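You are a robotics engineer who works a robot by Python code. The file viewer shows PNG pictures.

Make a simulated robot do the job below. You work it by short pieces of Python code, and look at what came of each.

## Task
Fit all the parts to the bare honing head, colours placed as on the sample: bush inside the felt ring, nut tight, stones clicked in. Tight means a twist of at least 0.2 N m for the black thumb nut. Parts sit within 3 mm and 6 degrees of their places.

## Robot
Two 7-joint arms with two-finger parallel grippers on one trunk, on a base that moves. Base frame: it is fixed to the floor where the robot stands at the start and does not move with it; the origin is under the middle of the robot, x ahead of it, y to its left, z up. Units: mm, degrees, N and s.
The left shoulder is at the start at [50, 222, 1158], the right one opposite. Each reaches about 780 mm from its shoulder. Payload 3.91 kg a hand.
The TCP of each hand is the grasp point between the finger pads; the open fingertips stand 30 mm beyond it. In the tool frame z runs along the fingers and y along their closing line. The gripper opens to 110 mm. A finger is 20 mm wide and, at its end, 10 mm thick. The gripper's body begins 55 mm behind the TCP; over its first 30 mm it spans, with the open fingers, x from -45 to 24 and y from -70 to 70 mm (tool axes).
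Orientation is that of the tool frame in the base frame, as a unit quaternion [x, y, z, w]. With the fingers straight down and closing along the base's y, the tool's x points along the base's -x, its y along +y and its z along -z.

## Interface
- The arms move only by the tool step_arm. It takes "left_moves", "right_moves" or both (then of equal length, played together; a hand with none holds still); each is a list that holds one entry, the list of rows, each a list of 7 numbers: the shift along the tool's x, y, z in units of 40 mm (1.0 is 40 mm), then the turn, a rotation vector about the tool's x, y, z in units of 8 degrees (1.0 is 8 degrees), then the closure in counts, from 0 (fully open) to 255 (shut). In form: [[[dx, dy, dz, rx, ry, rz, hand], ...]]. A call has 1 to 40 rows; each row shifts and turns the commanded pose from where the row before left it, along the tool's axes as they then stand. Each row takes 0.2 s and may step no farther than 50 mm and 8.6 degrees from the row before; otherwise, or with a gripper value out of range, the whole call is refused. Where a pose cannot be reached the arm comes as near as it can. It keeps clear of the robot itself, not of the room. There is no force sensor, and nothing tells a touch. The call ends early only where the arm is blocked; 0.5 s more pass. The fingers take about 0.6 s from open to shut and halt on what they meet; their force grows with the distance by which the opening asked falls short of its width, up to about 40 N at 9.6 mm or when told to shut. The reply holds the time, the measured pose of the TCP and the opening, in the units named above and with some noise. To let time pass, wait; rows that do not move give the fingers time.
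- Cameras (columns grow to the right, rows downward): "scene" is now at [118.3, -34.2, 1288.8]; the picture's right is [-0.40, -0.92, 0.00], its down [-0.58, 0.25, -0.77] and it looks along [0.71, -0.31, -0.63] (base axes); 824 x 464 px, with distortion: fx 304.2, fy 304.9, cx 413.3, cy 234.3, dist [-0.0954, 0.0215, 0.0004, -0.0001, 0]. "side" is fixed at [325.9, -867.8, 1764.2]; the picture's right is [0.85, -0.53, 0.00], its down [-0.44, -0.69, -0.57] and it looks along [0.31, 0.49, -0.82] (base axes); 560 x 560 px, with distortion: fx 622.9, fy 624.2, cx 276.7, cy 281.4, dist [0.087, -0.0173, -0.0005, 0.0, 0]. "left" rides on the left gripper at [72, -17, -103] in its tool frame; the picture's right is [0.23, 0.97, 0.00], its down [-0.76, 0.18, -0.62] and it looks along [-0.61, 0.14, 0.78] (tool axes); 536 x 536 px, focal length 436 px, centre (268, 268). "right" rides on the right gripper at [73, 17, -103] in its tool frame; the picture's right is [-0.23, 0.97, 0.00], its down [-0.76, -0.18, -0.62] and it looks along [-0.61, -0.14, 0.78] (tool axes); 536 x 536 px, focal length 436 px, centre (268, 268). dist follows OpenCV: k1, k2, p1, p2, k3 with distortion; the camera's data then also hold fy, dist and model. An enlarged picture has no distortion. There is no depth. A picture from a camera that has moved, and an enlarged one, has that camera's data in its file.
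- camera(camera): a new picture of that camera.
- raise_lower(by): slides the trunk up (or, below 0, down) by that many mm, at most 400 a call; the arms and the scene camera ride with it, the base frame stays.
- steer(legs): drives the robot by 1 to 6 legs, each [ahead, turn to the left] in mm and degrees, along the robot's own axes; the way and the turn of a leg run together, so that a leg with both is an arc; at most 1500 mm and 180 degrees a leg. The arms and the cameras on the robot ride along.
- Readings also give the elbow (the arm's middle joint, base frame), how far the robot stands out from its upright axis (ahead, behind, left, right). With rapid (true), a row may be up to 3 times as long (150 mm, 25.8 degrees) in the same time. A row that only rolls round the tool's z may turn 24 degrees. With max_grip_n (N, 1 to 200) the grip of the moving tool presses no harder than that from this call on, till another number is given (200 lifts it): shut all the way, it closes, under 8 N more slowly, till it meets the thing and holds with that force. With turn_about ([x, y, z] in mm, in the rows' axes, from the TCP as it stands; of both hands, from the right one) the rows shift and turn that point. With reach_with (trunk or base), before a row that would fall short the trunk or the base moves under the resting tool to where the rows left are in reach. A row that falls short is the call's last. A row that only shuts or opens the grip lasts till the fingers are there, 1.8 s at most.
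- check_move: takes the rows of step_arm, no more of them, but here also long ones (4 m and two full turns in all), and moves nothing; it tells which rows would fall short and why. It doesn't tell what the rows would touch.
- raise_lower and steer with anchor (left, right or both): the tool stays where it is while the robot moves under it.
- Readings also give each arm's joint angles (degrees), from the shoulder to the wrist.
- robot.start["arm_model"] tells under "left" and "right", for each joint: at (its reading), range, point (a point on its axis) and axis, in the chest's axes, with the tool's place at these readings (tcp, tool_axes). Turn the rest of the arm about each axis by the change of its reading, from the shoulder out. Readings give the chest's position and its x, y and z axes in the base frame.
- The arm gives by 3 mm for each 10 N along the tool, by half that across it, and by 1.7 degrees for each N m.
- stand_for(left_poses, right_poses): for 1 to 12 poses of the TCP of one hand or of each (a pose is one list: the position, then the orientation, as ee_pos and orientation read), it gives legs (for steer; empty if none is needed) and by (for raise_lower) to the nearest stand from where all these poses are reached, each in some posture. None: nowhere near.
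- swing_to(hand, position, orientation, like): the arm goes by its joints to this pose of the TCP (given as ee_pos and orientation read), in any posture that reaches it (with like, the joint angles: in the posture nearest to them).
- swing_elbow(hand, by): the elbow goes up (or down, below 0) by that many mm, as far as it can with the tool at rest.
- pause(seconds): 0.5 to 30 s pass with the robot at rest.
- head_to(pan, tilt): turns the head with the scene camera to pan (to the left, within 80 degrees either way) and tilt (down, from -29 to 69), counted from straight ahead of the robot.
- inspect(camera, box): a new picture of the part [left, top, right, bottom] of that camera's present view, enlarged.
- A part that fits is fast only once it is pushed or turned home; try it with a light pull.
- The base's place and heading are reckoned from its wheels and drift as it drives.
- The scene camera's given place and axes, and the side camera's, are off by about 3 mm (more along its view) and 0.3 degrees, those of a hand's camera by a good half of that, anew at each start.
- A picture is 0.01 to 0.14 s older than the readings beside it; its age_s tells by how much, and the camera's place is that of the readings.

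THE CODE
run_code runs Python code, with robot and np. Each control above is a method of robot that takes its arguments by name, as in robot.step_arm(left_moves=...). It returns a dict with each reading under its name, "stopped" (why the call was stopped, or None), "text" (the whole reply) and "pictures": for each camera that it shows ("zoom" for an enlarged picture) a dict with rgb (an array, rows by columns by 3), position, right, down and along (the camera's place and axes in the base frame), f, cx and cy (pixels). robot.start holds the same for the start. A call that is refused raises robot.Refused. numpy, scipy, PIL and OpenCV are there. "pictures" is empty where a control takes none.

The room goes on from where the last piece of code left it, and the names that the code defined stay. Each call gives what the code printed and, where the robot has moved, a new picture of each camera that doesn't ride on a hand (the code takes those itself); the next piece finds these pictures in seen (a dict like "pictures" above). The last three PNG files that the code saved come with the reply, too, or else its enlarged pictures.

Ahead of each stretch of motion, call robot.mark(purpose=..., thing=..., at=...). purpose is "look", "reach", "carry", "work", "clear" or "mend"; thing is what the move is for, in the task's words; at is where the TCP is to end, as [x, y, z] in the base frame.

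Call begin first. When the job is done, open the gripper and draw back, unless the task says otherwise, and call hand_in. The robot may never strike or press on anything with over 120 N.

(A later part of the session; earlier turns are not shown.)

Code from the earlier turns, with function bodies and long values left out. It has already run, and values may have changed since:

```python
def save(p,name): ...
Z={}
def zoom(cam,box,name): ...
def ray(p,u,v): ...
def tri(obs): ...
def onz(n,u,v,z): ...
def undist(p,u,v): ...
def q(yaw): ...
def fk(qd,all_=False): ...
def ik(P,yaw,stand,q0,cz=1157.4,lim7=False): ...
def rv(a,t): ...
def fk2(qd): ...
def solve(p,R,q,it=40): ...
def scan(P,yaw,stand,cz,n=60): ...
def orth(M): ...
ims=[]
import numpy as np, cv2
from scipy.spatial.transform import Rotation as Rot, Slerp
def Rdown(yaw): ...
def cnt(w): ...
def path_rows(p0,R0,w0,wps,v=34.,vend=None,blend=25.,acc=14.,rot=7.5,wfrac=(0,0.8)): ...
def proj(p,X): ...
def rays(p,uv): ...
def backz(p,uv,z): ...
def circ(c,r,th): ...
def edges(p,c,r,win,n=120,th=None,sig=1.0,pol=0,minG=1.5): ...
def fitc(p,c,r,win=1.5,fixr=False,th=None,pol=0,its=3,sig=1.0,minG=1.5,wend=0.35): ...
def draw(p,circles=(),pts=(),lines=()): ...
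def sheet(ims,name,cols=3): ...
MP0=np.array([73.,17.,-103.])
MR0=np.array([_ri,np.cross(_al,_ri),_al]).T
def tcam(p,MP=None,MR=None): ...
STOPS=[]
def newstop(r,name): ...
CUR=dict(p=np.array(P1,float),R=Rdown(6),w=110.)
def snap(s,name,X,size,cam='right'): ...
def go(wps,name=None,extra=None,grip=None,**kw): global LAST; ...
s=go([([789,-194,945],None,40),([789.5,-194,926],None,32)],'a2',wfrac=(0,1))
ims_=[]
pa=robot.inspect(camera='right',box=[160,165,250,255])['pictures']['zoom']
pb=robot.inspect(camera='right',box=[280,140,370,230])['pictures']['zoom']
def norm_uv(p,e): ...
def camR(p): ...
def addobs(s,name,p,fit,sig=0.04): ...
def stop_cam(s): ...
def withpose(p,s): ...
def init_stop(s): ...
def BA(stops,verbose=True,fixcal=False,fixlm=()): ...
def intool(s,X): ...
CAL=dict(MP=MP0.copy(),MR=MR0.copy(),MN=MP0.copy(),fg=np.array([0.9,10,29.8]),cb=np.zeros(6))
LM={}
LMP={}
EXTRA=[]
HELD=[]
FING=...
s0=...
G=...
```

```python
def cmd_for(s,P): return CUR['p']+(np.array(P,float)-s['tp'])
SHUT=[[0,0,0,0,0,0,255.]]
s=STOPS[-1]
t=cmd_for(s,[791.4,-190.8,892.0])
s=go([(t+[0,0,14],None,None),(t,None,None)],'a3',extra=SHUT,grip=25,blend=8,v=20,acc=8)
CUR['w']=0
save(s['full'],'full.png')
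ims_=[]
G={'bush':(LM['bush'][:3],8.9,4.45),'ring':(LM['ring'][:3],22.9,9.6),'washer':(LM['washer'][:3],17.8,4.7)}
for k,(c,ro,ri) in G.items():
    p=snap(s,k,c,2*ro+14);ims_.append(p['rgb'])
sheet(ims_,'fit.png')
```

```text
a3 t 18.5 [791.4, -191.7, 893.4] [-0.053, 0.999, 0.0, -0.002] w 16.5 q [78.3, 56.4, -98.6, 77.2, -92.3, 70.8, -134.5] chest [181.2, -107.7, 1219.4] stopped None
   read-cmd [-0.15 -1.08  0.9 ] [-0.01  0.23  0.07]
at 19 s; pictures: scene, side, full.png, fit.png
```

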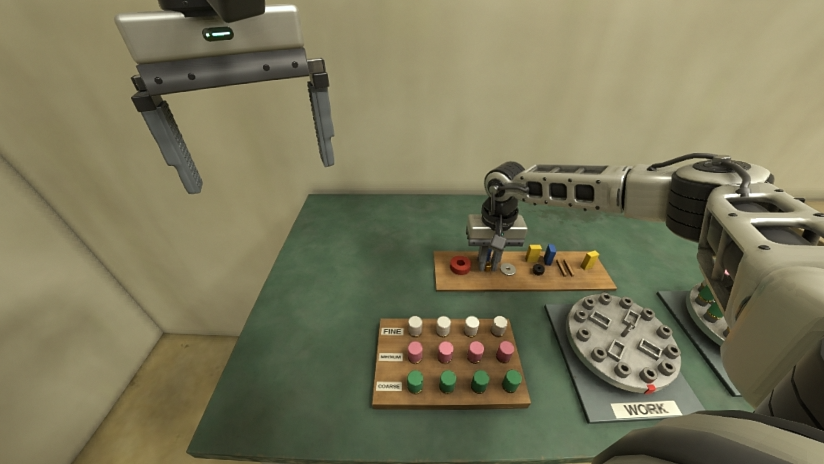

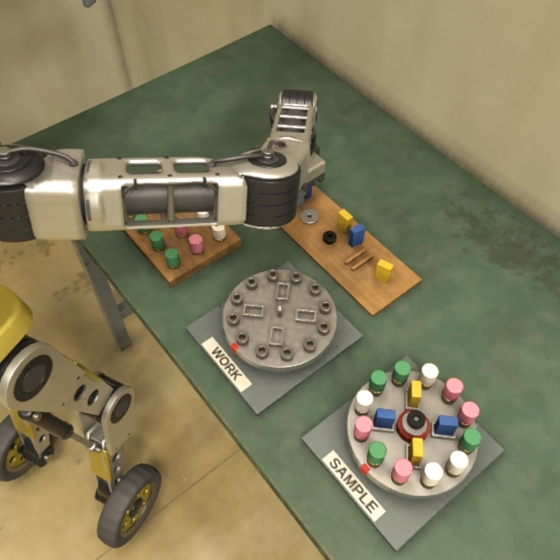

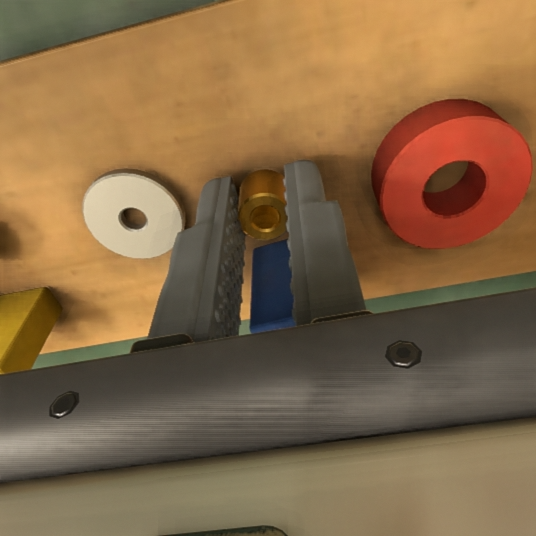

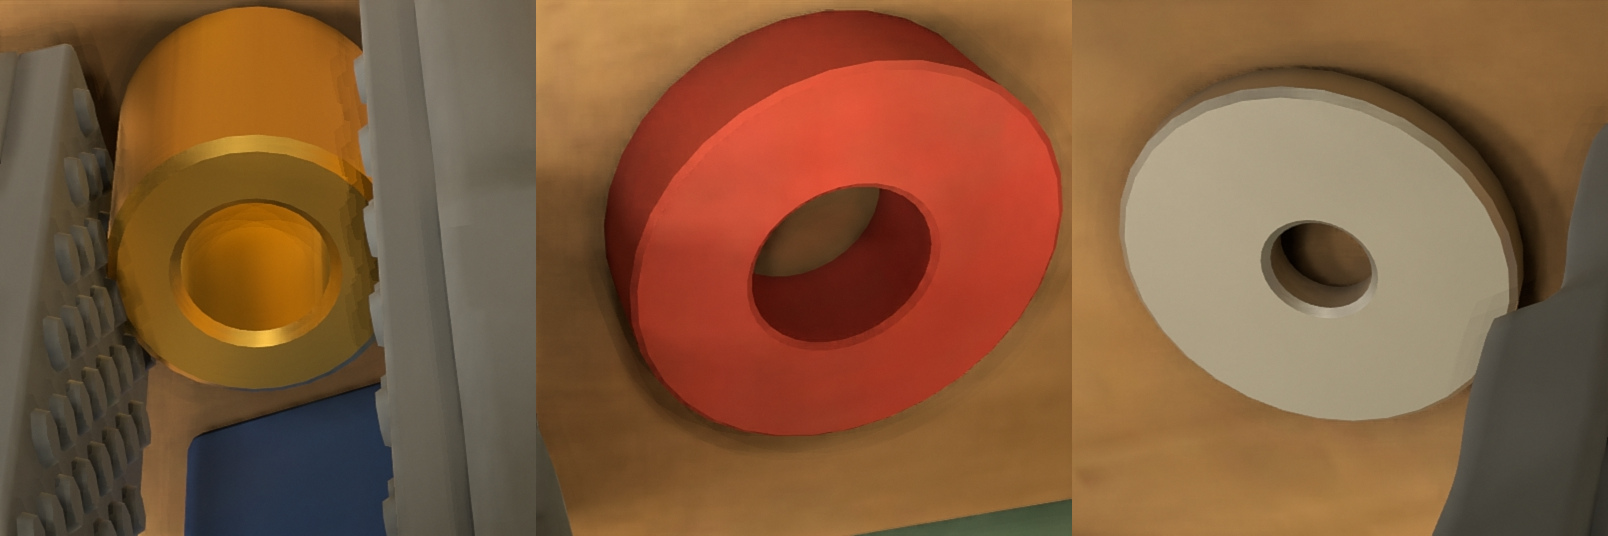

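```python
s=STOPS[-1];s['contact']=True;init_stop(s)
def refit(s,pic,name,r=None,win=0.8,wend=0.25,sig=0.04,z=None,c=None,add=True,**kw):
    p=withpose(s['pics'][pic],s);l=LM[name] if c is None else np.r_[c[:3],r]
    c=l[:3].copy()
    if z is not None:c[2]=z
    r=l[3] if r is None else r
    a=fitc(p,c,r,win=win,wend=wend,fixr=True,**kw)
    if a is None: return None
    b=fitc(p,a['c'],r,win=wend,wend=wend,its=2,**kw)
    if b is None: return None
    if add:addobs(s,name,p,b,sig)
    return b
ims_=[]
for s_ in STOPS:
    for pic,name,r_,kw in [('ring','ring_i',9.6,{}),('ring','ring',22.95,{}),('washer','washer_i',4.72,{}),('washer','washer',17.8,{}),('bush','bush',8.88,{}),('bush','bush_i',4.43,{})]:
        nm=name
        if pic=='bush' and s_['name']=='a3': nm='held_'+name
        c=LM[name if name in LM else 'bush'][:3]
        if name=='bush_i': c=s_['lastfit']['c']
        if name in('ring','washer'): c=np.r_[s_['lastfit']['c'][:2],LM[name+'_i'][2]]
        b=refit(s_,pic,nm,r=r_,c=c,win=(1.2 if name in('ring_i','washer_i','bush') and s_['name']=='a3' else 0.3),**kw)
        s_['lastfit']=b
        print(s_['name'],nm,b['c'],round(b['r'],2),round(b['rms'],3),b['n'])
        if name in('ring','washer','bush_i') and s_['name']!='a0': ims_.append(draw(s_['pics'][pic],pts=[b['e'],prev['e']]))
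        prev=b
sheet(ims_,'fit.png')
```

```text
a0 ring_i [ 791.01 -129.75  872.24] 9.64 0.066 99
a0 ring [ 791.08 -129.65  872.24] 22.97 0.051 70
a0 washer_i [ 795.6  -237.99  861.63] 4.67 0.059 88
a0 washer [ 795.59 -237.97  861.63] 17.8 0.057 77
a0 bush [ 791.53 -190.77  876.61] 8.95 0.048 57
a0 bush_i [ 791.41 -190.85  876.61] 4.5 0.054 62
a1 ring_i [ 790.97 -129.79  872.24] 9.6 0.021 120
a1 ring [ 790.82 -129.87  872.24] 22.94 0.069 91
a1 washer_i [ 795.55 -238.05  861.63] 4.75 0.049 78
a1 washer [ 795.56 -238.12  861.63] 17.82 0.06 83
a1 bush [ 791.42 -190.8   876.61] 8.9 0.026 97
a1 bush_i [ 791.44 -190.83  876.61] 4.43 0.033 111
a2 ring_i [ 790.97 -129.77  872.24] 9.62 0.024 106
a2 ring [ 790.86 -129.82  872.24] 23.01 0.054 79
a2 washer_i [ 795.56 -238.01  861.63] 4.71 0.048 78
a2 washer [ 795.6  -238.08  861.63] 17.85 0.045 85
a2 bush [ 791.31 -190.74  876.61] 8.84 0.023 102
a2 bush_i [ 791.32 -190.75  876.61] 4.42 0.021 116
a3 ring_i [ 791.55 -130.13  872.24] 9.71 0.026 97
a3 ring [ 791.77 -129.74  872.24] 22.91 0.062 67
a3 washer_i [ 796.1  -239.24  861.63] 4.66 0.054 95
a3 washer [ 796.03 -239.22  861.63] 17.91 0.055 71
a3 held_bush [ 791.9  -191.01  876.61] 8.8 0.06 73
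a3 held_bush_i [ 792.03 -190.79  876.61] 4.44 0.02 114
at 19 s; pictures: fit.png
```

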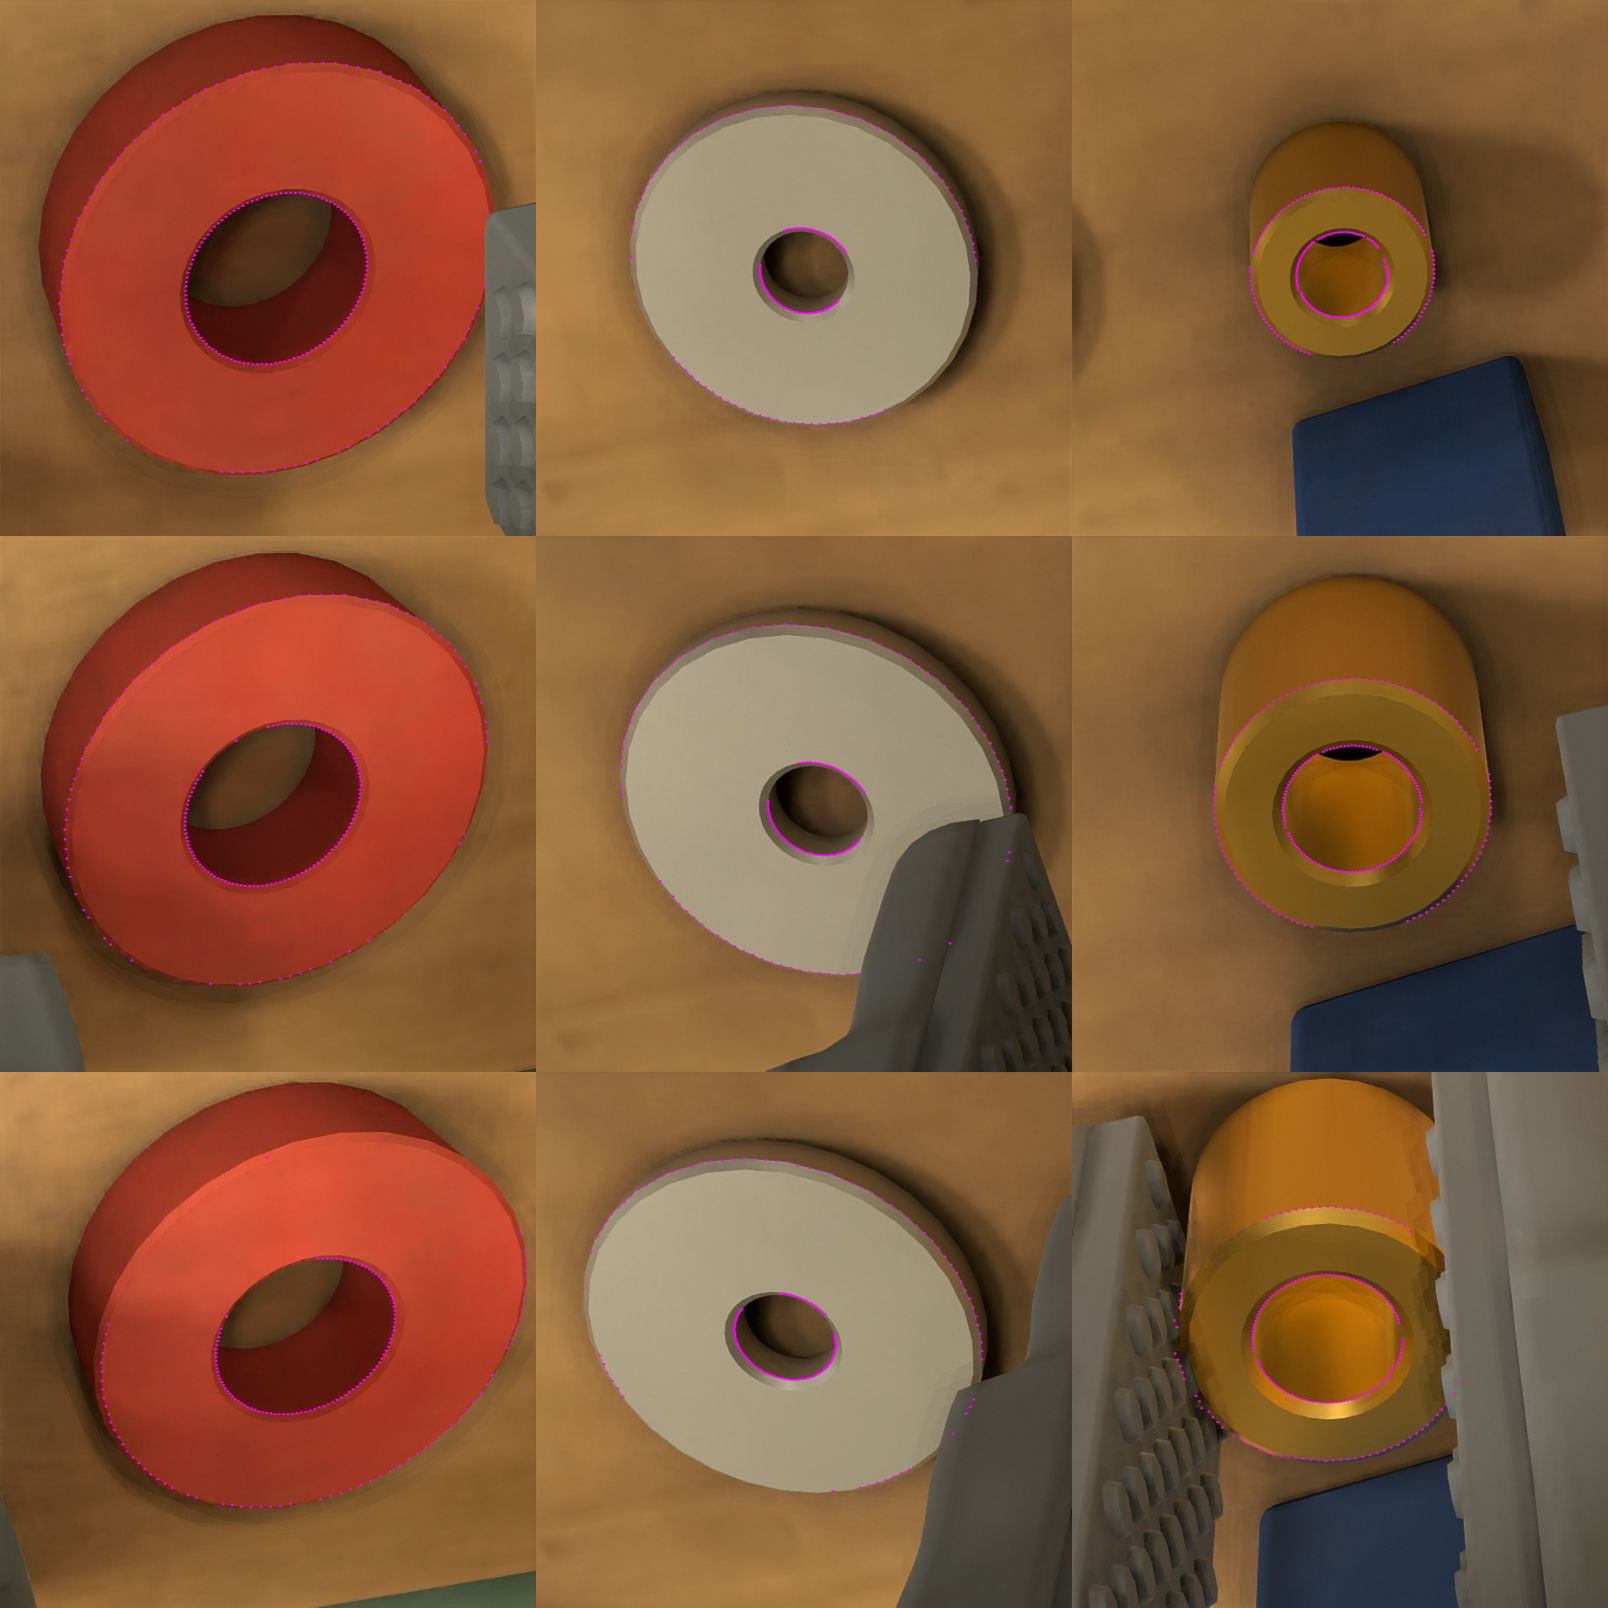

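```python
def tie(a,b,sg=(0.04,0.04,0.08,1e3),off=(0,0,0,0)):
    def fn(g,MP,MR):
        x,y=g(a),g(b)
        if x is None and y is None: return np.zeros(4)
        if x is None: x=LM.get(a)
        if y is None: y=LM.get(b)
        if x is None or y is None: return np.zeros(4)
        return (x-y-np.array(off))/np.array(sg)
    EXTRA.append(fn)
EXTRA.clear()
for k in('ring','washer','bush','nut'): tie(k,k+'_i')
tie('held_bush_i','bush_i',sg=(2,2,0.05,0.005))
STOPS[-1]['obs'].pop('held_bush',None)
for k in('ring','washer'): STOPS[-1]['obs'].pop(k,None)
BA(STOPS,verbose=False)
for it in range(3):
    for s_ in STOPS:
        for pic,name in [('ring','ring_i'),('ring','ring'),('washer','washer_i'),('washer','washer'),('bush','bush'),('bush','bush_i')]:
            if pic=='bush' and s_['name']=='a3':
                if name=='bush':continue
                name='held_bush_i'
            b=refit(s_,pic,name,win=0.3,wend=0.3,sig=0.03 if name.endswith('_i') else 0.06)
            if it==2: print(s_['name'],name,b['c']-LM[name][:3],round(b['r']-LM[name][3],2),round(b['rms'],3),b['n'])
    BA(STOPS,verbose=it==2)
print(intool(STOPS[-1],LM['held_bush_i']))
```

```text
a0 ring_i [-0.02 -0.03  0.  ] 0.06 0.073 107
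a0 ring [0.09 0.09 0.  ] -0.02 0.047 69
a0 washer_i [ 0.02 -0.05  0.  ] -0.02 0.063 90
a0 washer [-0.02 -0.02  0.  ] -0.05 0.052 74
a0 bush [0.11 0.09 0.  ] 0.02 0.054 56
a0 bush_i [-0.11  0.02  0.  ] 0.09 0.068 76
a1 ring_i [-0.    0.01  0.  ] -0.01 0.021 117
a1 ring [0.01 0.02 0.  ] 0.0 0.038 89
a1 washer_i [-0.02 -0.    0.  ] 0.06 0.055 80
a1 washer [-0.01  0.02  0.  ] -0.04 0.07 89
a1 bush [0.   0.01 0.  ] 0.01 0.026 93
a1 bush_i [ 0.02 -0.01  0.  ] -0.02 0.033 111
a2 ring_i [ 0. -0.  0.] -0.01 0.023 106
a2 ring [-0.   -0.01  0.  ] 0.0 0.039 97
a2 washer_i [0.01 0.01 0.  ] 0.03 0.057 84
a2 washer [ 0.03 -0.    0.  ] -0.01 0.05 86
a2 bush [-0.01  0.01  0.  ] 0.0 0.021 96
a2 bush_i [-0.  0.  0.] -0.0 0.021 114
a3 ring_i [-0.01 -0.01  0.  ] 0.01 0.025 96
a3 ring [-0.01  0.01  0.  ] 0.0 0.042 106
a3 washer_i [0.04 0.01 0.  ] -0.06 0.059 99
a3 washer [0.02 0.01 0.  ] 0.01 0.044 89
a3 held_bush_i [-0.  0.  0.] -0.0 0.019 111
chi2 [14.3, 21.0, 41.2, 39.3, 54.5]
cal [-0.9   0.7  -0.06 -0.08  0.16 -0.06  0.1  -0.09 -0.06  0.78  9.83 29.8   0.16  0.09 -0.02  0.05  0.09  0.1 ]
 sd [0.33 0.24 0.56 0.07 0.08 0.09 0.24 0.24 0.24 0.16 0.09 0.3  0.53 0.54 0.53 0.13 0.13 0.13]
  a1 [ 755.71 -199.29 1010.03] -cmd [0.71 0.71 0.03] [0.12 0.17 0.17]
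  a2 [ 789.24 -194.46  925.92] -cmd [-0.26 -0.46 -0.08] [0.01 0.05 0.08]
  a3 [ 791.56 -190.62  892.7 ] -cmd [0.   0.01 0.2 ] [0.   0.15 0.09]
  bush [ 792.25 -191.12  874.91    8.96] [0.48 0.29 0.87 0.04]
  bush_i [ 792.25 -191.13  874.91    4.48] [0.48 0.29 0.87 0.02]
  held_bush_i [ 792.68 -190.37  874.91    4.48] [0.52 0.29 0.87 0.02]
  nut [ 794.81 -305.65  873.02   12.65] [0.77 0.8  1.41 0.09]
  nut_i [ 794.79 -305.64  872.97    4.27] [0.77 0.8  1.41 0.05]
  ring [ 790.41 -130.39  873.56   22.94] [0.47 0.33 0.8  0.06]
  ring_i [ 790.41 -130.38  873.58    9.57] [0.47 0.32 0.8  0.03]
  washer [ 795.38 -238.33  862.16   17.84] [0.43 0.31 0.74 0.04]
  washer_i [ 795.38 -238.32  862.12    4.67] [0.43 0.31 0.74 0.01]
[-1.19  0.11 17.79]
at 19 s; pictures: none, as the robot has not moved
```

```python
HB=intool(STOPS[-1],LM['held_bush_i'])
robot.mark(purpose='carry',thing='bush',at=[616,-414,932])
s=go([(CUR['p']+[-4,0,45],None,None),([720,-290,1010],None,None),([600,-385,1030],None,None)],'b1',blend=50,v=42)
save(s['full'],'full.png')
```

```text
b1 t 21.2 [600.3, -384.5, 1030.9] [-0.053, 0.999, 0.0, -0.002] w 16.5 q [96.0, 115.8, -94.3, 129.5, -91.1, 92.7, -142.3] chest [181.8, -107.4, 1220.7] stopped None
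   read-cmd [0.3 0.5 0.9] [-0.01  0.23  0.07]
at 21 s; pictures: scene, side, full.png
```

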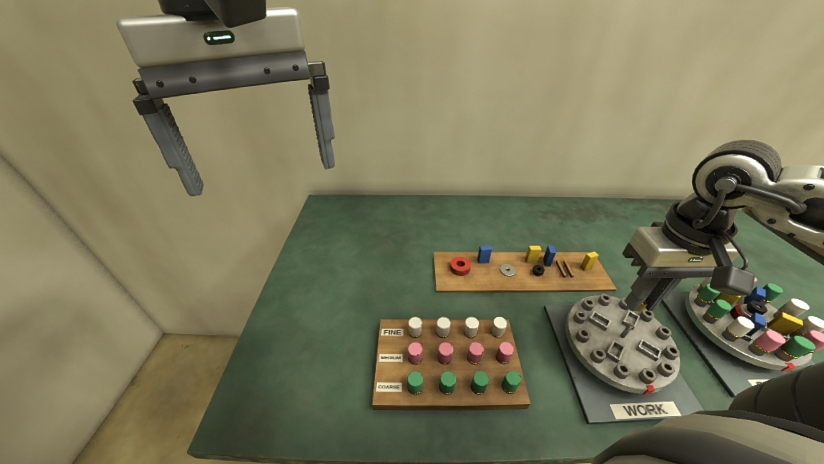

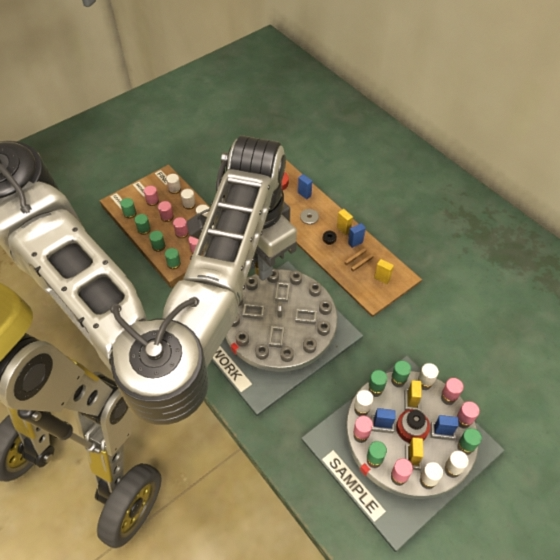

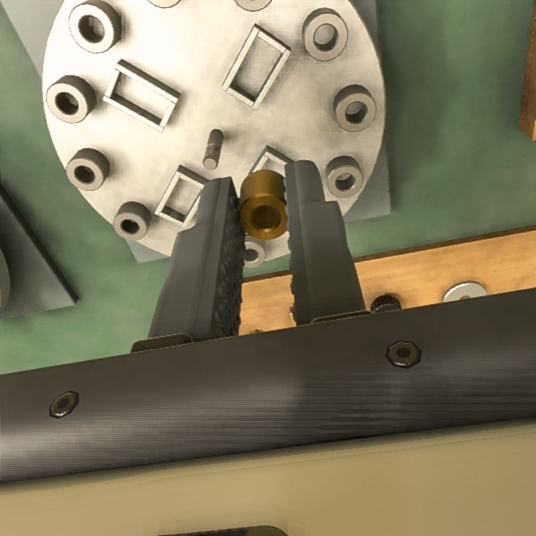

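```python
init_stop(s)
HC=np.array([616.6,-414.0]);HA=186.1;HRAD=76.5
def sock(i,z=907.5): a=np.radians(HA+30*i);return np.array([HC[0]+HRAD*np.cos(a),HC[1]+HRAD*np.sin(a),z])
ims_=[]
for i in (1,2,3,4,8,9,10):
    p=snap(s,'k%d'%i,sock(i),30);ims_.append(draw(withpose(p,s),circles=[(sock(i),4.7),(sock(i),10)]))
p=snap(s,'stud',np.r_[HC,925],30);ims_.append(draw(withpose(p,s),circles=[(np.r_[HC,930],4)]))
p=snap(s,'held',s['tp']+s['tR']@(HB+[0,0,6]),30);ims_.append(p['rgb'])
sheet(ims_,'fit.png')
```

```text
at 21 s; pictures: fit.png
```

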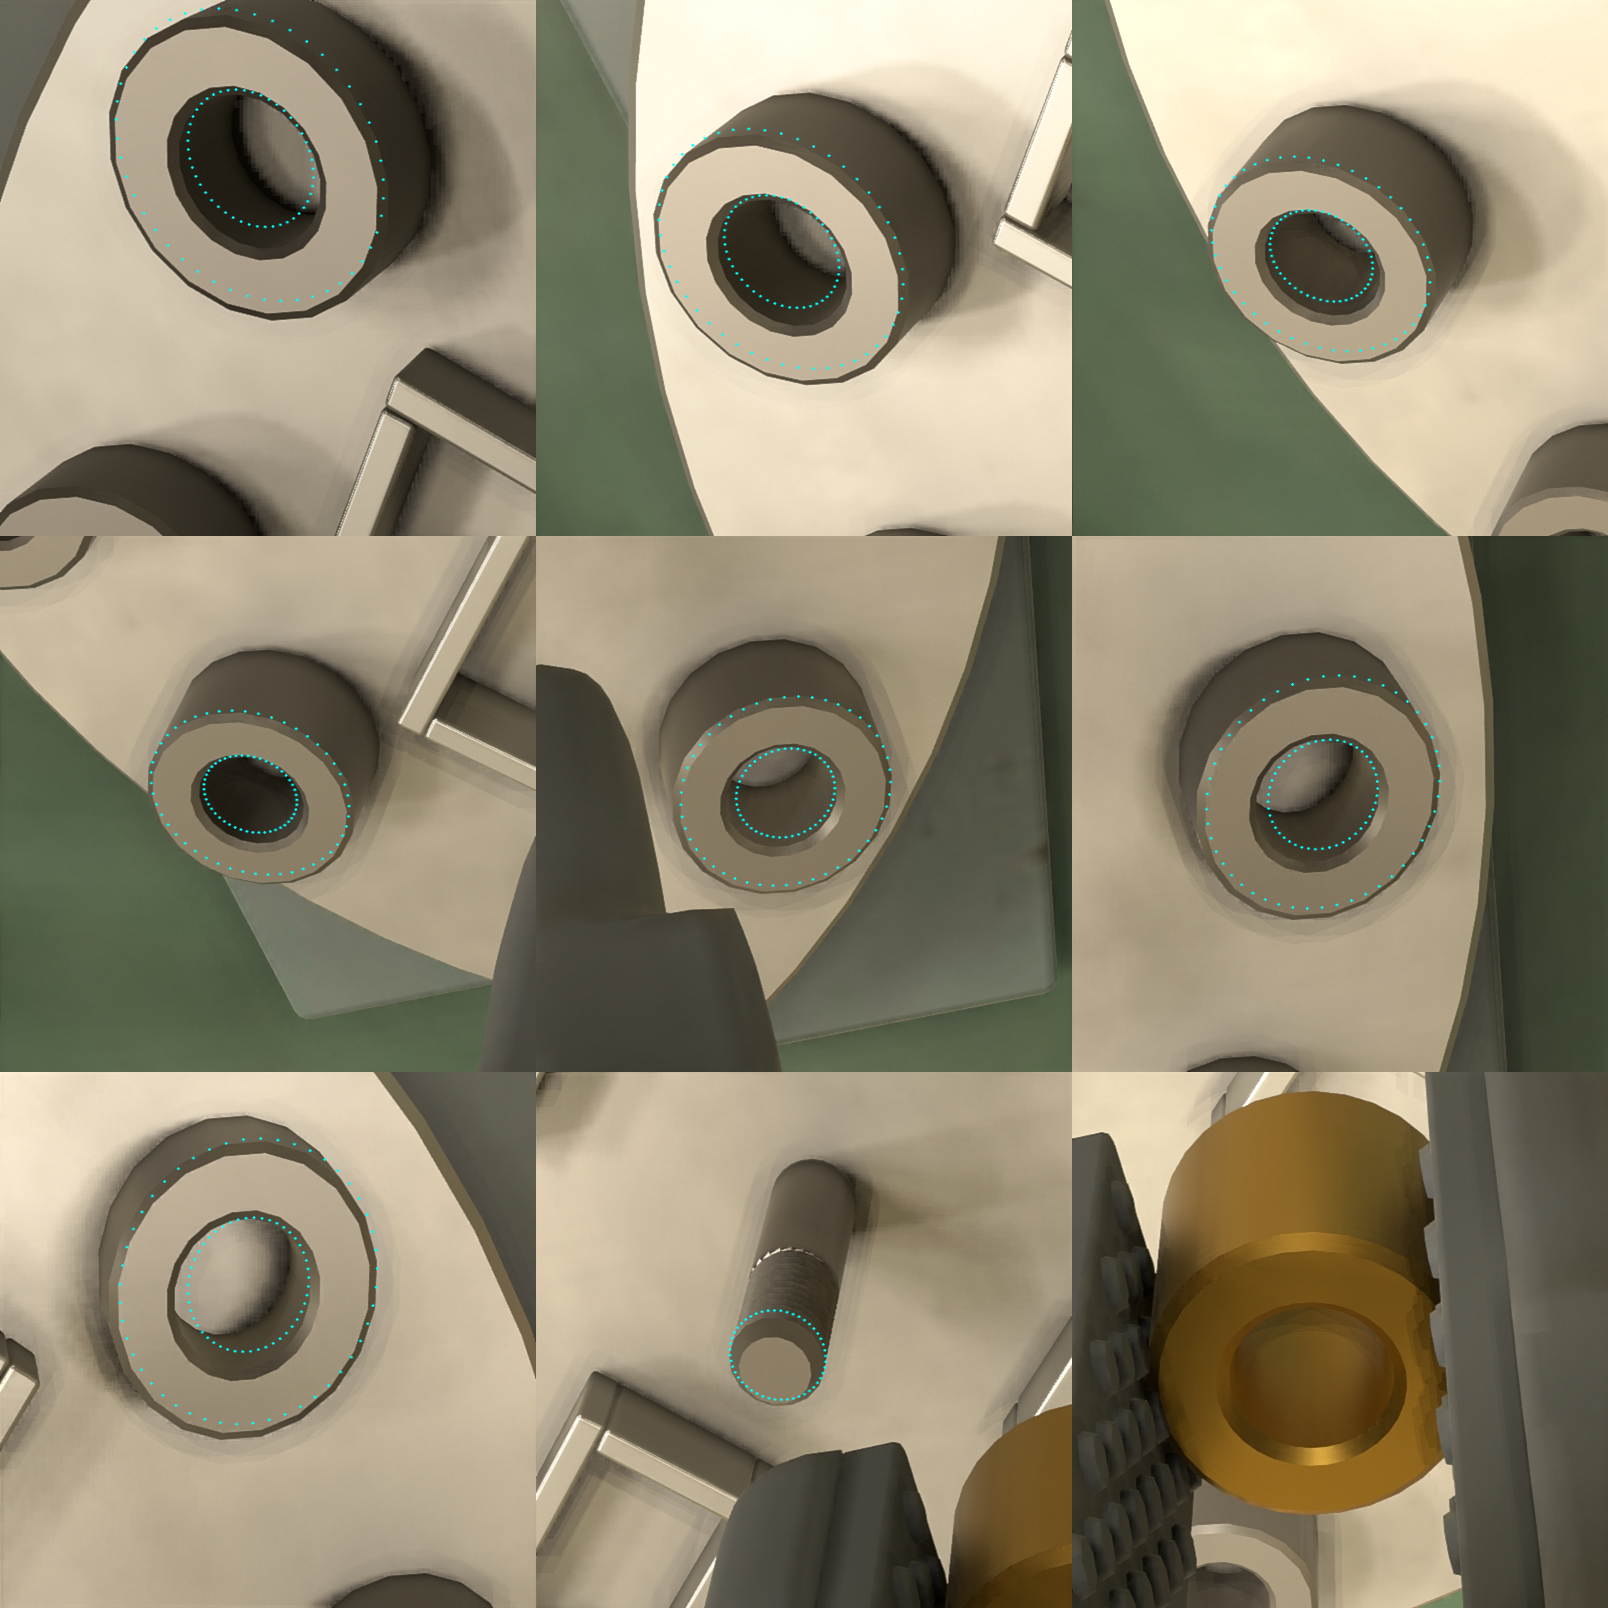

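```python
def fit_sock(s,i,pic=None,win=1.5,show=None):
    pic=pic or 'k%d'%i
    p=withpose(s['pics'][pic],s);c=LM['k%d'%i][:3] if 'k%d'%i in LM else sock(i)
    ro=LM['k2'][3] if 'k2' in LM else 9.85;ri=LM['k2_i'][3] if 'k2_i' in LM else 5.6
    a=fitc(p,c,ri,win=win,fixr=True,pol=1,its=4,wend=0.3)
    if a is None: return None
    a=fitc(p,a['c'],ri,win=0.3,pol=1,its=2,wend=0.3)
    if a is None: return None
    b=fitc(p,a['c'],ro,win=0.3,pol=-1,its=2,wend=0.3)
    out=[]
    if a['n']>60 and abs(a['r']-ri)<0.15: addobs(s,'k%d_i'%i,p,a,0.035);out.append(a['e'])
    if b and b['n']>60 and abs(b['r']-ro)<0.2 and np.linalg.norm(b['c']-a['c'])<0.2: addobs(s,'k%d'%i,p,b,0.05);out.append(b['e'])
    print(' k%d'%i,[(x['c'].round(2).tolist(),round(float(x['r']),2),round(x['rms'],3),x['n']) for x in(a,b) if x],len(out))
    if show is not None: show.append(draw(p,pts=out))
    return a
ims_=[]
for i in (1,2,3,4,8,9,10): fit_sock(s,i,show=ims_)
p=withpose(s['pics']['stud'],s)
c=backz(p,(239,297),930.4)[0];a=fitc(p,c,3.0,win=0.5,pol=-1);print(a['c'],a['r'],a['rms'],a['n']);addobs(s,'stud',p,a,0.04);ims_.append(draw(p,pts=[a['e']]))
def fit_held(s,pic,X,r,win=0.5,**kw):
    q=tcam(s['pics'][pic],CAL['MP'],CAL['MR']);a=fitc(q,X,r,win=win,**kw);return q,a
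q_,a=fit_held(s,'held',HB,4.48);print('held',a['c'],a['r'],a['n']);ims_.append(draw(q_,pts=[a['e']]))
sheet(ims_,'fit.png')
def headcon(g,MP,MR):
    out=[];ref=g('k2_i');st=g('stud')
    if ref is None: ref=LM.get('k2_i')
    if st is None: st=LM.get('stud')
    ro=g('k2');ro=LM['k2'] if ro is None else ro
    for i in range(12):
        a=np.radians(30*(i-2));d=ref[:2]-st[:2];e=st[:2]+[d[0]*np.cos(a)-d[1]*np.sin(a),d[0]*np.sin(a)+d[1]*np.cos(a)]
        x=g('k%d_i'%i)
        if x is not None: out.append((x-np.r_[e,ref[2:]])/[0.03,0.03,0.02,0.01])
        x=g('k%d'%i)
        if x is not None: out.append((x-np.r_[e,ref[2],ro[3]])/[0.03,0.03,0.02,0.01])
    return np.concatenate(out) if out else np.zeros(1)
EXTRA.append(headcon)
LMP['k2_i']=(np.array([585,-484,907.8,5.6]),np.array([50,50,1.5,5]))
BA(STOPS)
```

```text
k1 [([555.36, -459.47, 907.5], 5.53, 0.059, 75), ([555.77, -459.77, 907.5], 9.83, 0.041, 120)] 1
 k2 [([586.32, -484.2, 907.5], 5.45, 0.062, 85), ([586.71, -484.62, 907.5], 9.82, 0.039, 120)] 0
 k3 [([625.42, -490.28, 907.5], 5.42, 0.049, 80), ([625.9, -490.65, 907.5], 9.81, 0.043, 119)] 0
 k4 [([662.26, -476.08, 907.5], 5.44, 0.049, 69), ([662.83, -476.26, 907.5], 9.8, 0.043, 119)] 0
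 k8 [([647.83, -344.58, 907.5], 5.44, 0.051, 76), ([648.37, -344.34, 907.5], 9.78, 0.042, 108)] 0
 k9 [([608.79, -338.58, 907.5], 5.49, 0.049, 70), ([609.23, -338.27, 907.5], 9.79, 0.041, 114)] 1
 k10 [([572.15, -353.02, 907.5], 5.59, 0.067, 68), ([572.29, -352.61, 907.5], 9.8, 0.042, 120)] 1
[ 617.72 -414.42  930.4 ] 2.9863698153315488 0.02229436366236518 120
held [-1.03  0.18 17.79] 4.6264752459771525 84
Traceback (most recent call last):
  File "code27", line 39, in <module>
    BA(STOPS)
    ~~^^^^^^^
  File "code27", line 29, in headcon
    ro=g('k2');ro=LM['k2'] if ro is None else ro
                  ~~^^^^^^
KeyError: 'k2'
at 21 s; pictures: fit.png
```

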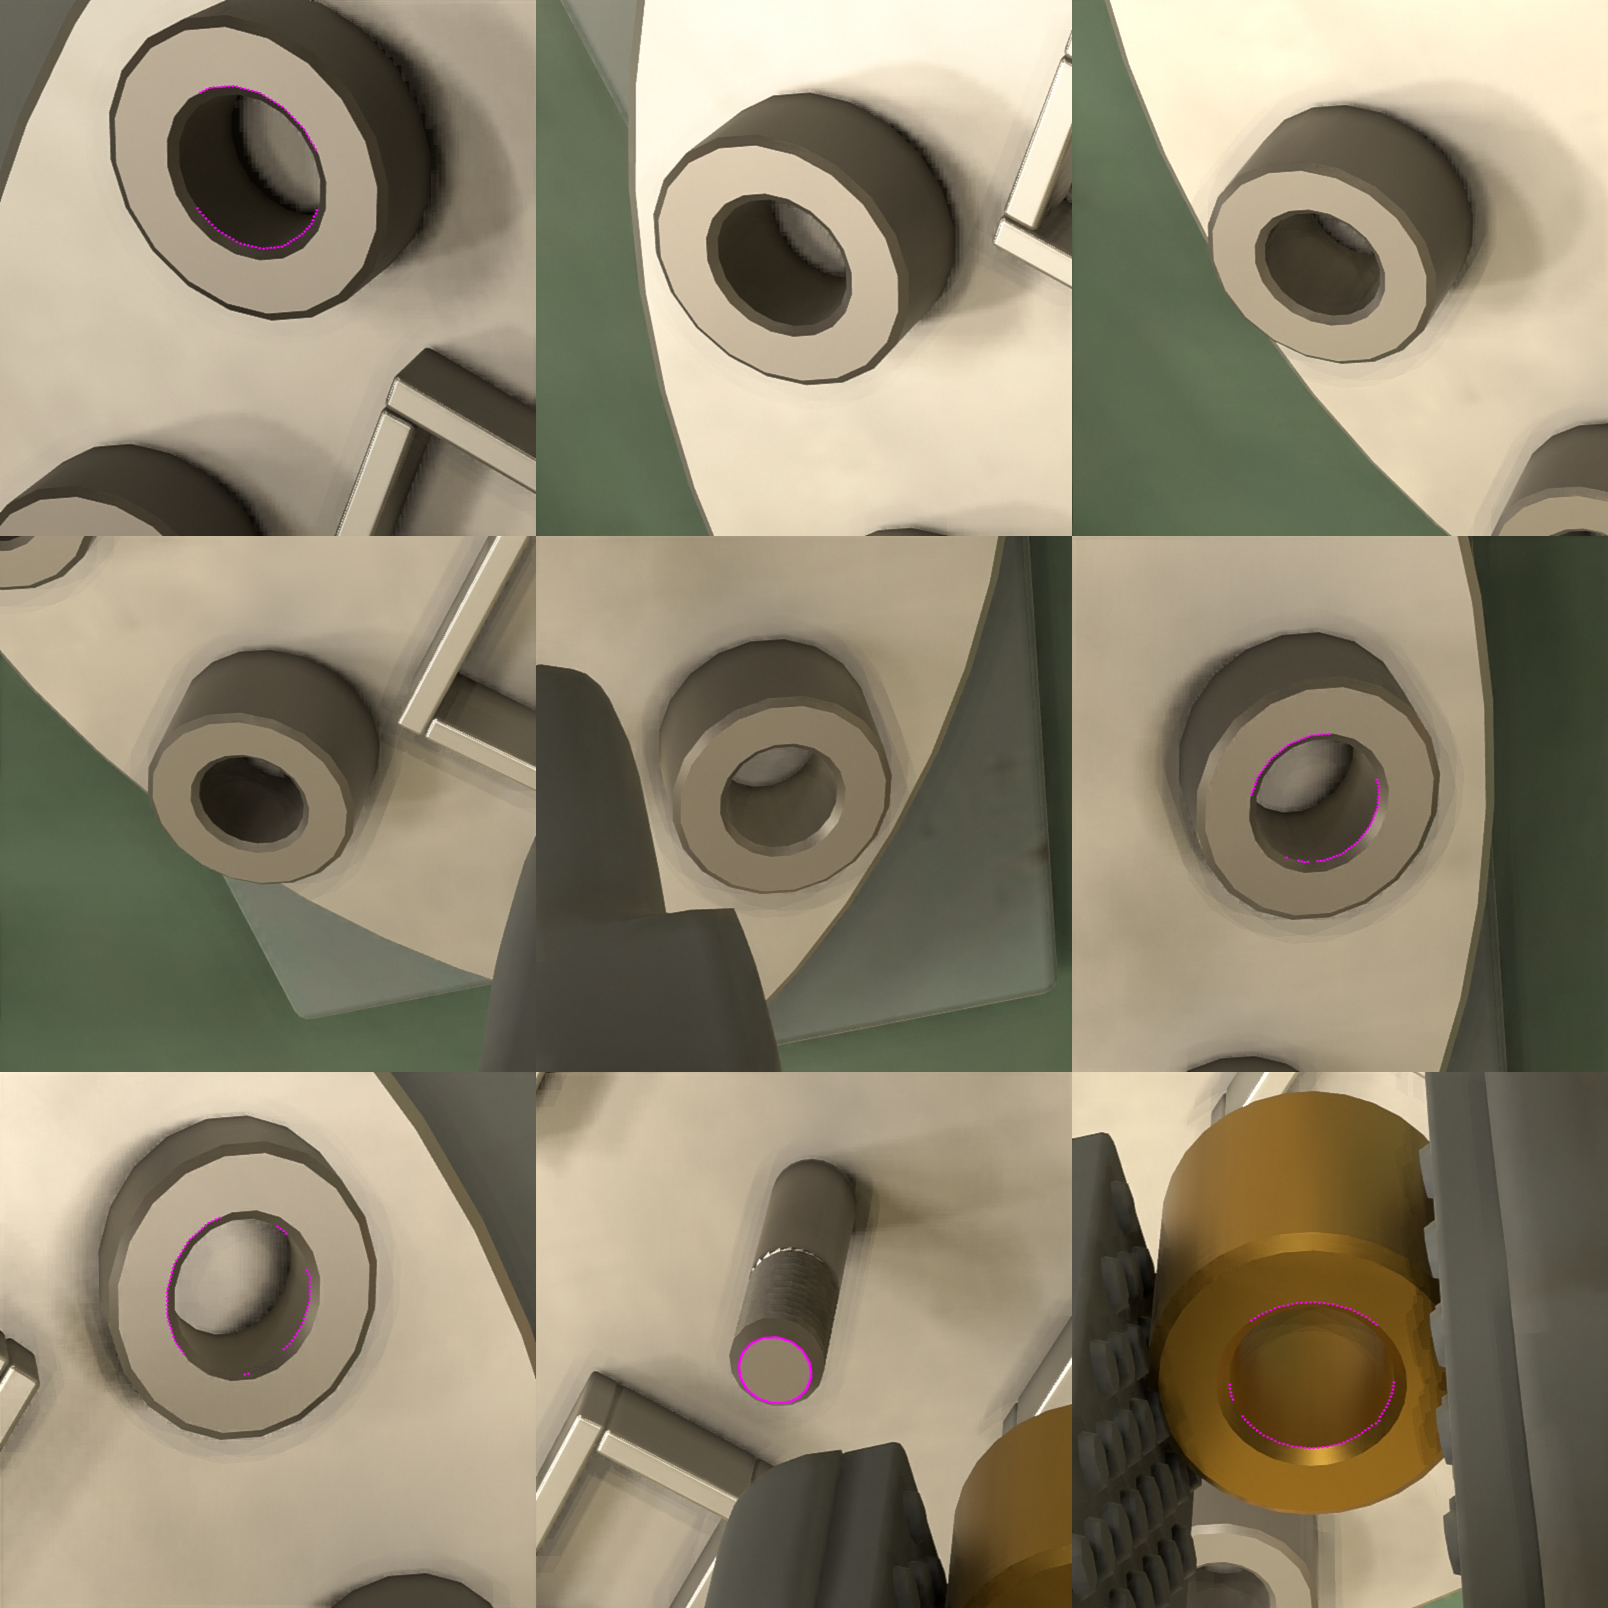

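```python
for k in list(LM):
    if k[0]=='k': LM.pop(k)
for k in list(s['obs']):
    if k[0]=='k': s['obs'].pop(k)
def fit_sock(s,i,pic=None,win=1.5,show=None,quiet=False):
    pic=pic or 'k%d'%i
    p=withpose(s['pics'][pic],s);c=LM['k%d'%i][:3] if 'k%d'%i in LM else sock(i)
    ro=LM['k2'][3] if 'k2' in LM else 9.8;ri=LM['k2_i'][3] if 'k2_i' in LM else 5.9
    best=None
    for r0,pol in((ro,-1),(ri,1)):
        a=fitc(p,c,r0,win=win,fixr=True,pol=pol,its=4,wend=0.3)
        if a is None: continue
        b=fitc(p,a['c'],ro,win=0.3,pol=-1,its=2,wend=0.3);a=fitc(p,a['c'],ri,win=0.3,pol=1,its=2,wend=0.3)
        if a is None or b is None: continue
        sc_=a['n']+b['n']-200*np.linalg.norm(a['c']-b['c'])-200*abs(a['r']-ri)-200*abs(b['r']-ro)
        if best is None or sc_>best[0]: best=(sc_,a,b)
    if best is None: return None
    _,a,b=best;out=[]
    if np.linalg.norm(b['c']-a['c'])<0.15:
        if a['n']>60 and abs(a['r']-ri)<0.15: addobs(s,'k%d_i'%i,p,a,0.035);out.append(a['e'])
        if b['n']>60 and abs(b['r']-ro)<0.2 : addobs(s,'k%d'%i,p,b,0.04);out.append(b['e'])
    if not quiet: print(' k%d'%i,[(x['c'].round(2).tolist(),round(float(x['r']),2),round(x['rms'],3),x['n']) for x in(a,b) if x],len(out))
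    if show is not None: show.append(draw(p,pts=out))
    return a if out else None
ims_=[]
for i in (1,2,3,4,8,9,10): fit_sock(s,i,show=ims_)
BA(STOPS)
q_,a=fit_held(s,'held',HB,4.48,win=0.25,wend=0.2);print('held',a['c'],a['r'],a['n'])
```

```text
k1 [([555.77, -459.77, 907.5], 5.98, 0.023, 120), ([555.77, -459.77, 907.5], 9.83, 0.04, 120)] 2
 k2 [([586.71, -484.62, 907.5], 5.98, 0.024, 120), ([586.71, -484.62, 907.5], 9.82, 0.038, 120)] 2
 k3 [([625.91, -490.66, 907.5], 5.98, 0.026, 120), ([625.9, -490.65, 907.5], 9.81, 0.044, 119)] 2
 k4 [([662.85, -476.26, 907.5], 5.98, 0.032, 120), ([662.84, -476.26, 907.5], 9.8, 0.043, 118)] 2
 k8 [([648.37, -344.34, 907.5], 5.98, 0.026, 105), ([648.36, -344.34, 907.5], 9.78, 0.042, 108)] 2
 k9 [([609.24, -338.27, 907.5], 5.98, 0.027, 110), ([609.23, -338.27, 907.5], 9.79, 0.041, 114)] 2
 k10 [([572.3, -352.6, 907.5], 5.98, 0.023, 120), ([572.29, -352.61, 907.5], 9.8, 0.041, 120)] 2
chi2 [15.8, 21.1, 40.9, 39.4, 55.2, 33.1]
cal [-0.75  0.58 -0.05 -0.12  0.21 -0.02  0.08 -0.12  0.03  0.79  9.83 29.8   0.21  0.21  0.13  0.05  0.09  0.09]
 sd [0.3  0.2  0.55 0.05 0.07 0.08 0.23 0.23 0.23 0.16 0.09 0.3  0.46 0.47 0.46 0.11 0.11 0.11]
  a1 [ 755.66 -199.27 1010.08] -cmd [0.66 0.73 0.08] [0.12 0.18 0.16]
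  a2 [ 789.25 -194.37  926.  ] -cmd [-0.25 -0.37  0.  ] [0.01 0.06 0.08]
  a3 [ 791.6  -190.49  892.79] -cmd [0.04 0.13 0.3 ] [0.   0.16 0.09]
  b1 [ 600.36 -384.59 1030.38] -cmd [0.36 0.41 0.38] [0.04 0.09 0.06]
  bush [ 792.25 -191.01  875.08    8.96] [0.47 0.28 0.87 0.04]
  bush_i [ 792.25 -191.02  875.08    4.48] [0.47 0.28 0.87 0.02]
  held_bush_i [ 792.68 -190.26  875.08    4.48] [0.52 0.28 0.87 0.02]
  k1 [ 555.89 -459.4   907.81    9.8 ] [0.51 0.74 1.5  0.07]
  k10 [ 572.44 -352.45  907.81    9.8 ] [0.54 0.43 1.5  0.07]
  k10_i [ 572.44 -352.44  907.81    5.97] [0.54 0.43 1.5  0.04]
  k1_i [ 555.89 -459.4   907.81    5.97] [0.5  0.74 1.5  0.04]
  k2 [ 586.76 -484.22  907.8     9.8 ] [0.62 0.89 1.5  0.07]
  k2_i [ 586.77 -484.22  907.81    5.97] [0.62 0.89 1.5  0.04]
  k3 [ 625.91 -490.28  907.8     9.8 ] [0.83 0.93 1.5  0.07]
  k3_i [ 625.92 -490.28  907.81    5.97] [0.83 0.93 1.5  0.05]
  k4 [ 662.84 -475.96  907.81    9.8 ] [1.05 0.84 1.5  0.07]
  k4_i [ 662.85 -475.96  907.81    5.97] [1.05 0.84 1.5  0.05]
  k8 [ 648.52 -344.18  907.8     9.8 ] [0.95 0.47 1.5  0.07]
  k8_i [ 648.52 -344.17  907.81    5.97] [0.95 0.47 1.5  0.05]
  k9 [ 609.38 -338.12  907.81    9.8 ] [0.72 0.48 1.5  0.07]
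  k9_i [ 609.38 -338.11  907.81    5.97] [0.72 0.48 1.5  0.05]
  nut [ 794.82 -305.55  873.02   12.65] [0.76 0.8  1.41 0.09]
  nut_i [ 794.8  -305.54  872.97    4.27] [0.76 0.8  1.41 0.05]
  ring [ 790.42 -130.29  873.79   22.95] [0.46 0.32 0.79 0.06]
  ring_i [ 790.42 -130.28  873.8     9.57] [0.46 0.32 0.79 0.03]
  stud [ 617.65 -414.2   930.92    2.98] [0.76 0.49 1.35 0.03]
  washer [ 795.39 -238.2   862.27   17.84] [0.42 0.3  0.74 0.04]
  washer_i [ 795.38 -238.19  862.24    4.67] [0.42 0.3  0.73 0.01]
held [-1.19  0.1  17.79] 4.48849732366189 117
at 21 s; pictures: none, as the robot has not moved
```

```python
def aim(s,X,H,z):
    """commanded position so that the held point H (tool frame) is over X, TCP at height z"""
    d=CUR['R'].apply(H) if s is None else s['tR']@np.array(H)
    return cmd_for(s,[X[0]-d[0],X[1]-d[1],z])
def look_head(s,ids=range(12),show=None,win=1.5,quiet=True):
    if 'tp' not in s: init_stop(s)
    f=withpose(s['full'],s);ok=[]
    for i in ids:
        c=LM['k%d'%i][:3] if 'k%d'%i in LM else sock(i,LM['k2'][2])
        u,v=proj(f,c)
        if not(15<u<521 and 15<v<372-0.16*u-12): continue
        snap(s,'k%d'%i,c,28)
        if fit_sock(s,i,show=show,win=win,quiet=quiet): ok.append(i)
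    print('sockets',ok);return ok
HC=LM['stud'][:2].copy();d=LM['k2'][:2]-HC;HA=np.degrees(np.arctan2(d[1],d[0]))%360-60;HRAD=np.linalg.norm(d);print(HA,HRAD)
t=aim(s,LM['stud'],HB+[0,0,17],972)
s=go([(t+[0,0,14],None,None),(t,None,None)],'b2',blend=14,v=25,acc=10)
ims_=[];look_head(s,show=ims_,quiet=False)
p=snap(s,'held',s['tp']+s['tR']@(HB+[0,0,30]),45)
save(s['full'],'full.png')
BA(STOPS,verbose=True)
print('stud in tool',intool(s,LM['stud']),'held',HB)
z1=robot.inspect(camera='side',box=[233,250,327,344])['pictures']['zoom'];z2=robot.inspect(camera='scene',box=[570,270,700,345])['pictures']['zoom']
sheet([p['rgb'],z1['rgb'],z2['rgb']],'fit.png')
```

```text
186.20037506652338 76.52858114957915
b2 t 22.6 [616.4, -414.0, 970.4] [-0.053, 0.999, 0.0, -0.002] w 16.5 q [91.2, 115.4, -103.3, 121.6, -96.8, 80.1, -149.2] chest [181.8, -107.4, 1220.4] stopped None
   read-cmd [ 0.23  0.87 -1.22] [-0.01  0.23  0.07]
 k2 [([585.87, -483.43, 907.8], 5.99, 0.025, 120), ([585.87, -483.43, 907.8], 9.82, 0.04, 120)] 2
 k3 [([625.15, -489.45, 907.8], 6.0, 0.025, 120), ([625.13, -489.45, 907.8], 9.82, 0.041, 120)] 2
 k4 [([662.2, -475.06, 907.81], 5.99, 0.032, 98), ([662.17, -475.05, 907.81], 9.82, 0.043, 101)] 2
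 k5 [([687.29, -445.25, 907.5], 6.07, 0.106, 16), ([687.38, -445.1, 907.5], 9.76, 0.137, 20)] 0
 k6 [([692.42, -405.26, 907.5], 6.1, 0.026, 9), ([692.38, -405.16, 907.5], 9.99, 0.047, 21)] 0
 k7 [([678.96, -367.67, 907.5], 6.01, 0.033, 91), ([678.93, -367.67, 907.5], 9.83, 0.044, 90)] 2
 k8 [([647.68, -342.87, 907.8], 6.0, 0.024, 96), ([647.67, -342.88, 907.8], 9.82, 0.043, 109)] 2
 k9 [([608.39, -336.85, 907.81], 6.0, 0.024, 103), ([608.39, -336.86, 907.81], 9.82, 0.04, 106)] 2
sockets [2, 3, 4, 7, 8, 9]
chi2 [19.0, 21.1, 40.5, 39.1, 55.7, 37.1, 47.6]
cal [-0.88  0.62  0.19 -0.11  0.19 -0.02  0.01 -0.23 -0.04  0.74  9.82 29.86  0.32  0.19 -0.13  0.03  0.12  0.09]
 sd [0.28 0.18 0.54 0.04 0.07 0.08 0.22 0.23 0.22 0.15 0.09 0.29 0.42 0.42 0.42 0.1  0.1  0.1 ]
  a1 [ 755.64 -199.21 1010.02] -cmd [0.64 0.79 0.02] [0.11 0.18 0.16]
  a2 [ 789.23 -194.34  925.92] -cmd [-0.27 -0.34 -0.08] [0.01 0.06 0.08]
  a3 [ 791.57 -190.47  892.71] -cmd [0.01 0.15 0.21] [0.   0.16 0.09]
  b1 [ 599.89 -384.27 1030.26] -cmd [-0.11  0.73  0.26] [0.06 0.1  0.09]
  b2 [ 617.51 -415.16  970.74] -cmd [ 1.34 -0.29 -0.88] [-0.04  0.19  0.04]
  bush [ 792.34 -191.    874.72    8.96] [0.47 0.27 0.85 0.04]
  bush_i [ 792.34 -191.    874.72    4.49] [0.47 0.27 0.85 0.02]
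  held_bush_i [ 792.77 -190.25  874.72    4.48] [0.51 0.28 0.85 0.02]
  k1 [ 555.22 -458.17  909.92    9.69] [0.42 0.52 1.14 0.06]
  k10 [ 571.54 -352.38  909.91    9.69] [0.45 0.38 1.14 0.06]
  k10_i [ 571.55 -352.38  909.92    5.91] [0.45 0.38 1.14 0.04]
  k1_i [ 555.23 -458.17  909.92    5.91] [0.42 0.52 1.14 0.04]
  k2 [ 585.77 -482.71  909.92    9.69] [0.49 0.63 1.14 0.06]
  k2_i [ 585.77 -482.71  909.91    5.91] [0.49 0.63 1.14 0.03]
  k3 [ 624.49 -488.68  909.91    9.69] [0.64 0.66 1.14 0.06]
  k3_i [ 624.49 -488.68  909.91    5.91] [0.64 0.66 1.14 0.04]
  k4 [ 661.01 -474.5   909.91    9.69] [0.81 0.6  1.14 0.06]
  k4_i [ 661.02 -474.5   909.92    5.91] [0.81 0.6  1.14 0.04]
  k7 [ 677.34 -368.7   909.91    9.69] [0.88 0.36 1.14 0.06]
  k7_i [ 677.35 -368.7   909.92    5.91] [0.88 0.36 1.14 0.04]
  k8 [ 646.78 -344.17  909.91    9.69] [0.74 0.41 1.14 0.06]
  k8_i [ 646.79 -344.16  909.92    5.91] [0.74 0.41 1.14 0.04]
  k9 [ 608.07 -338.19  909.91    9.69] [0.57 0.43 1.14 0.06]
  k9_i [ 608.07 -338.19  909.92    5.91] [0.57 0.43 1.14 0.04]
  nut [ 794.73 -305.4   873.02   12.64] [0.76 0.79 1.41 0.09]
  nut_i [ 794.71 -305.39  872.97    4.27] [0.76 0.79 1.41 0.05]
  ring [ 790.52 -130.26  873.42   22.95] [0.46 0.31 0.77 0.06]
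  ring_i [ 790.52 -130.25  873.43    9.57] [0.46 0.31 0.77 0.03]
  stud [ 616.28 -413.44  932.78    2.95] [0.59 0.35 1.03 0.03]
  washer [ 795.46 -238.2   861.93   17.85] [0.42 0.29 0.72 0.04]
  washer_i [ 795.46 -238.19  861.89    4.67] [0.41 0.29 0.72 0.01]
stud in tool [ 0.92  1.86 37.96] held [-1.19  0.11 17.79]
at 23 s; pictures: scene, side, full.png
```

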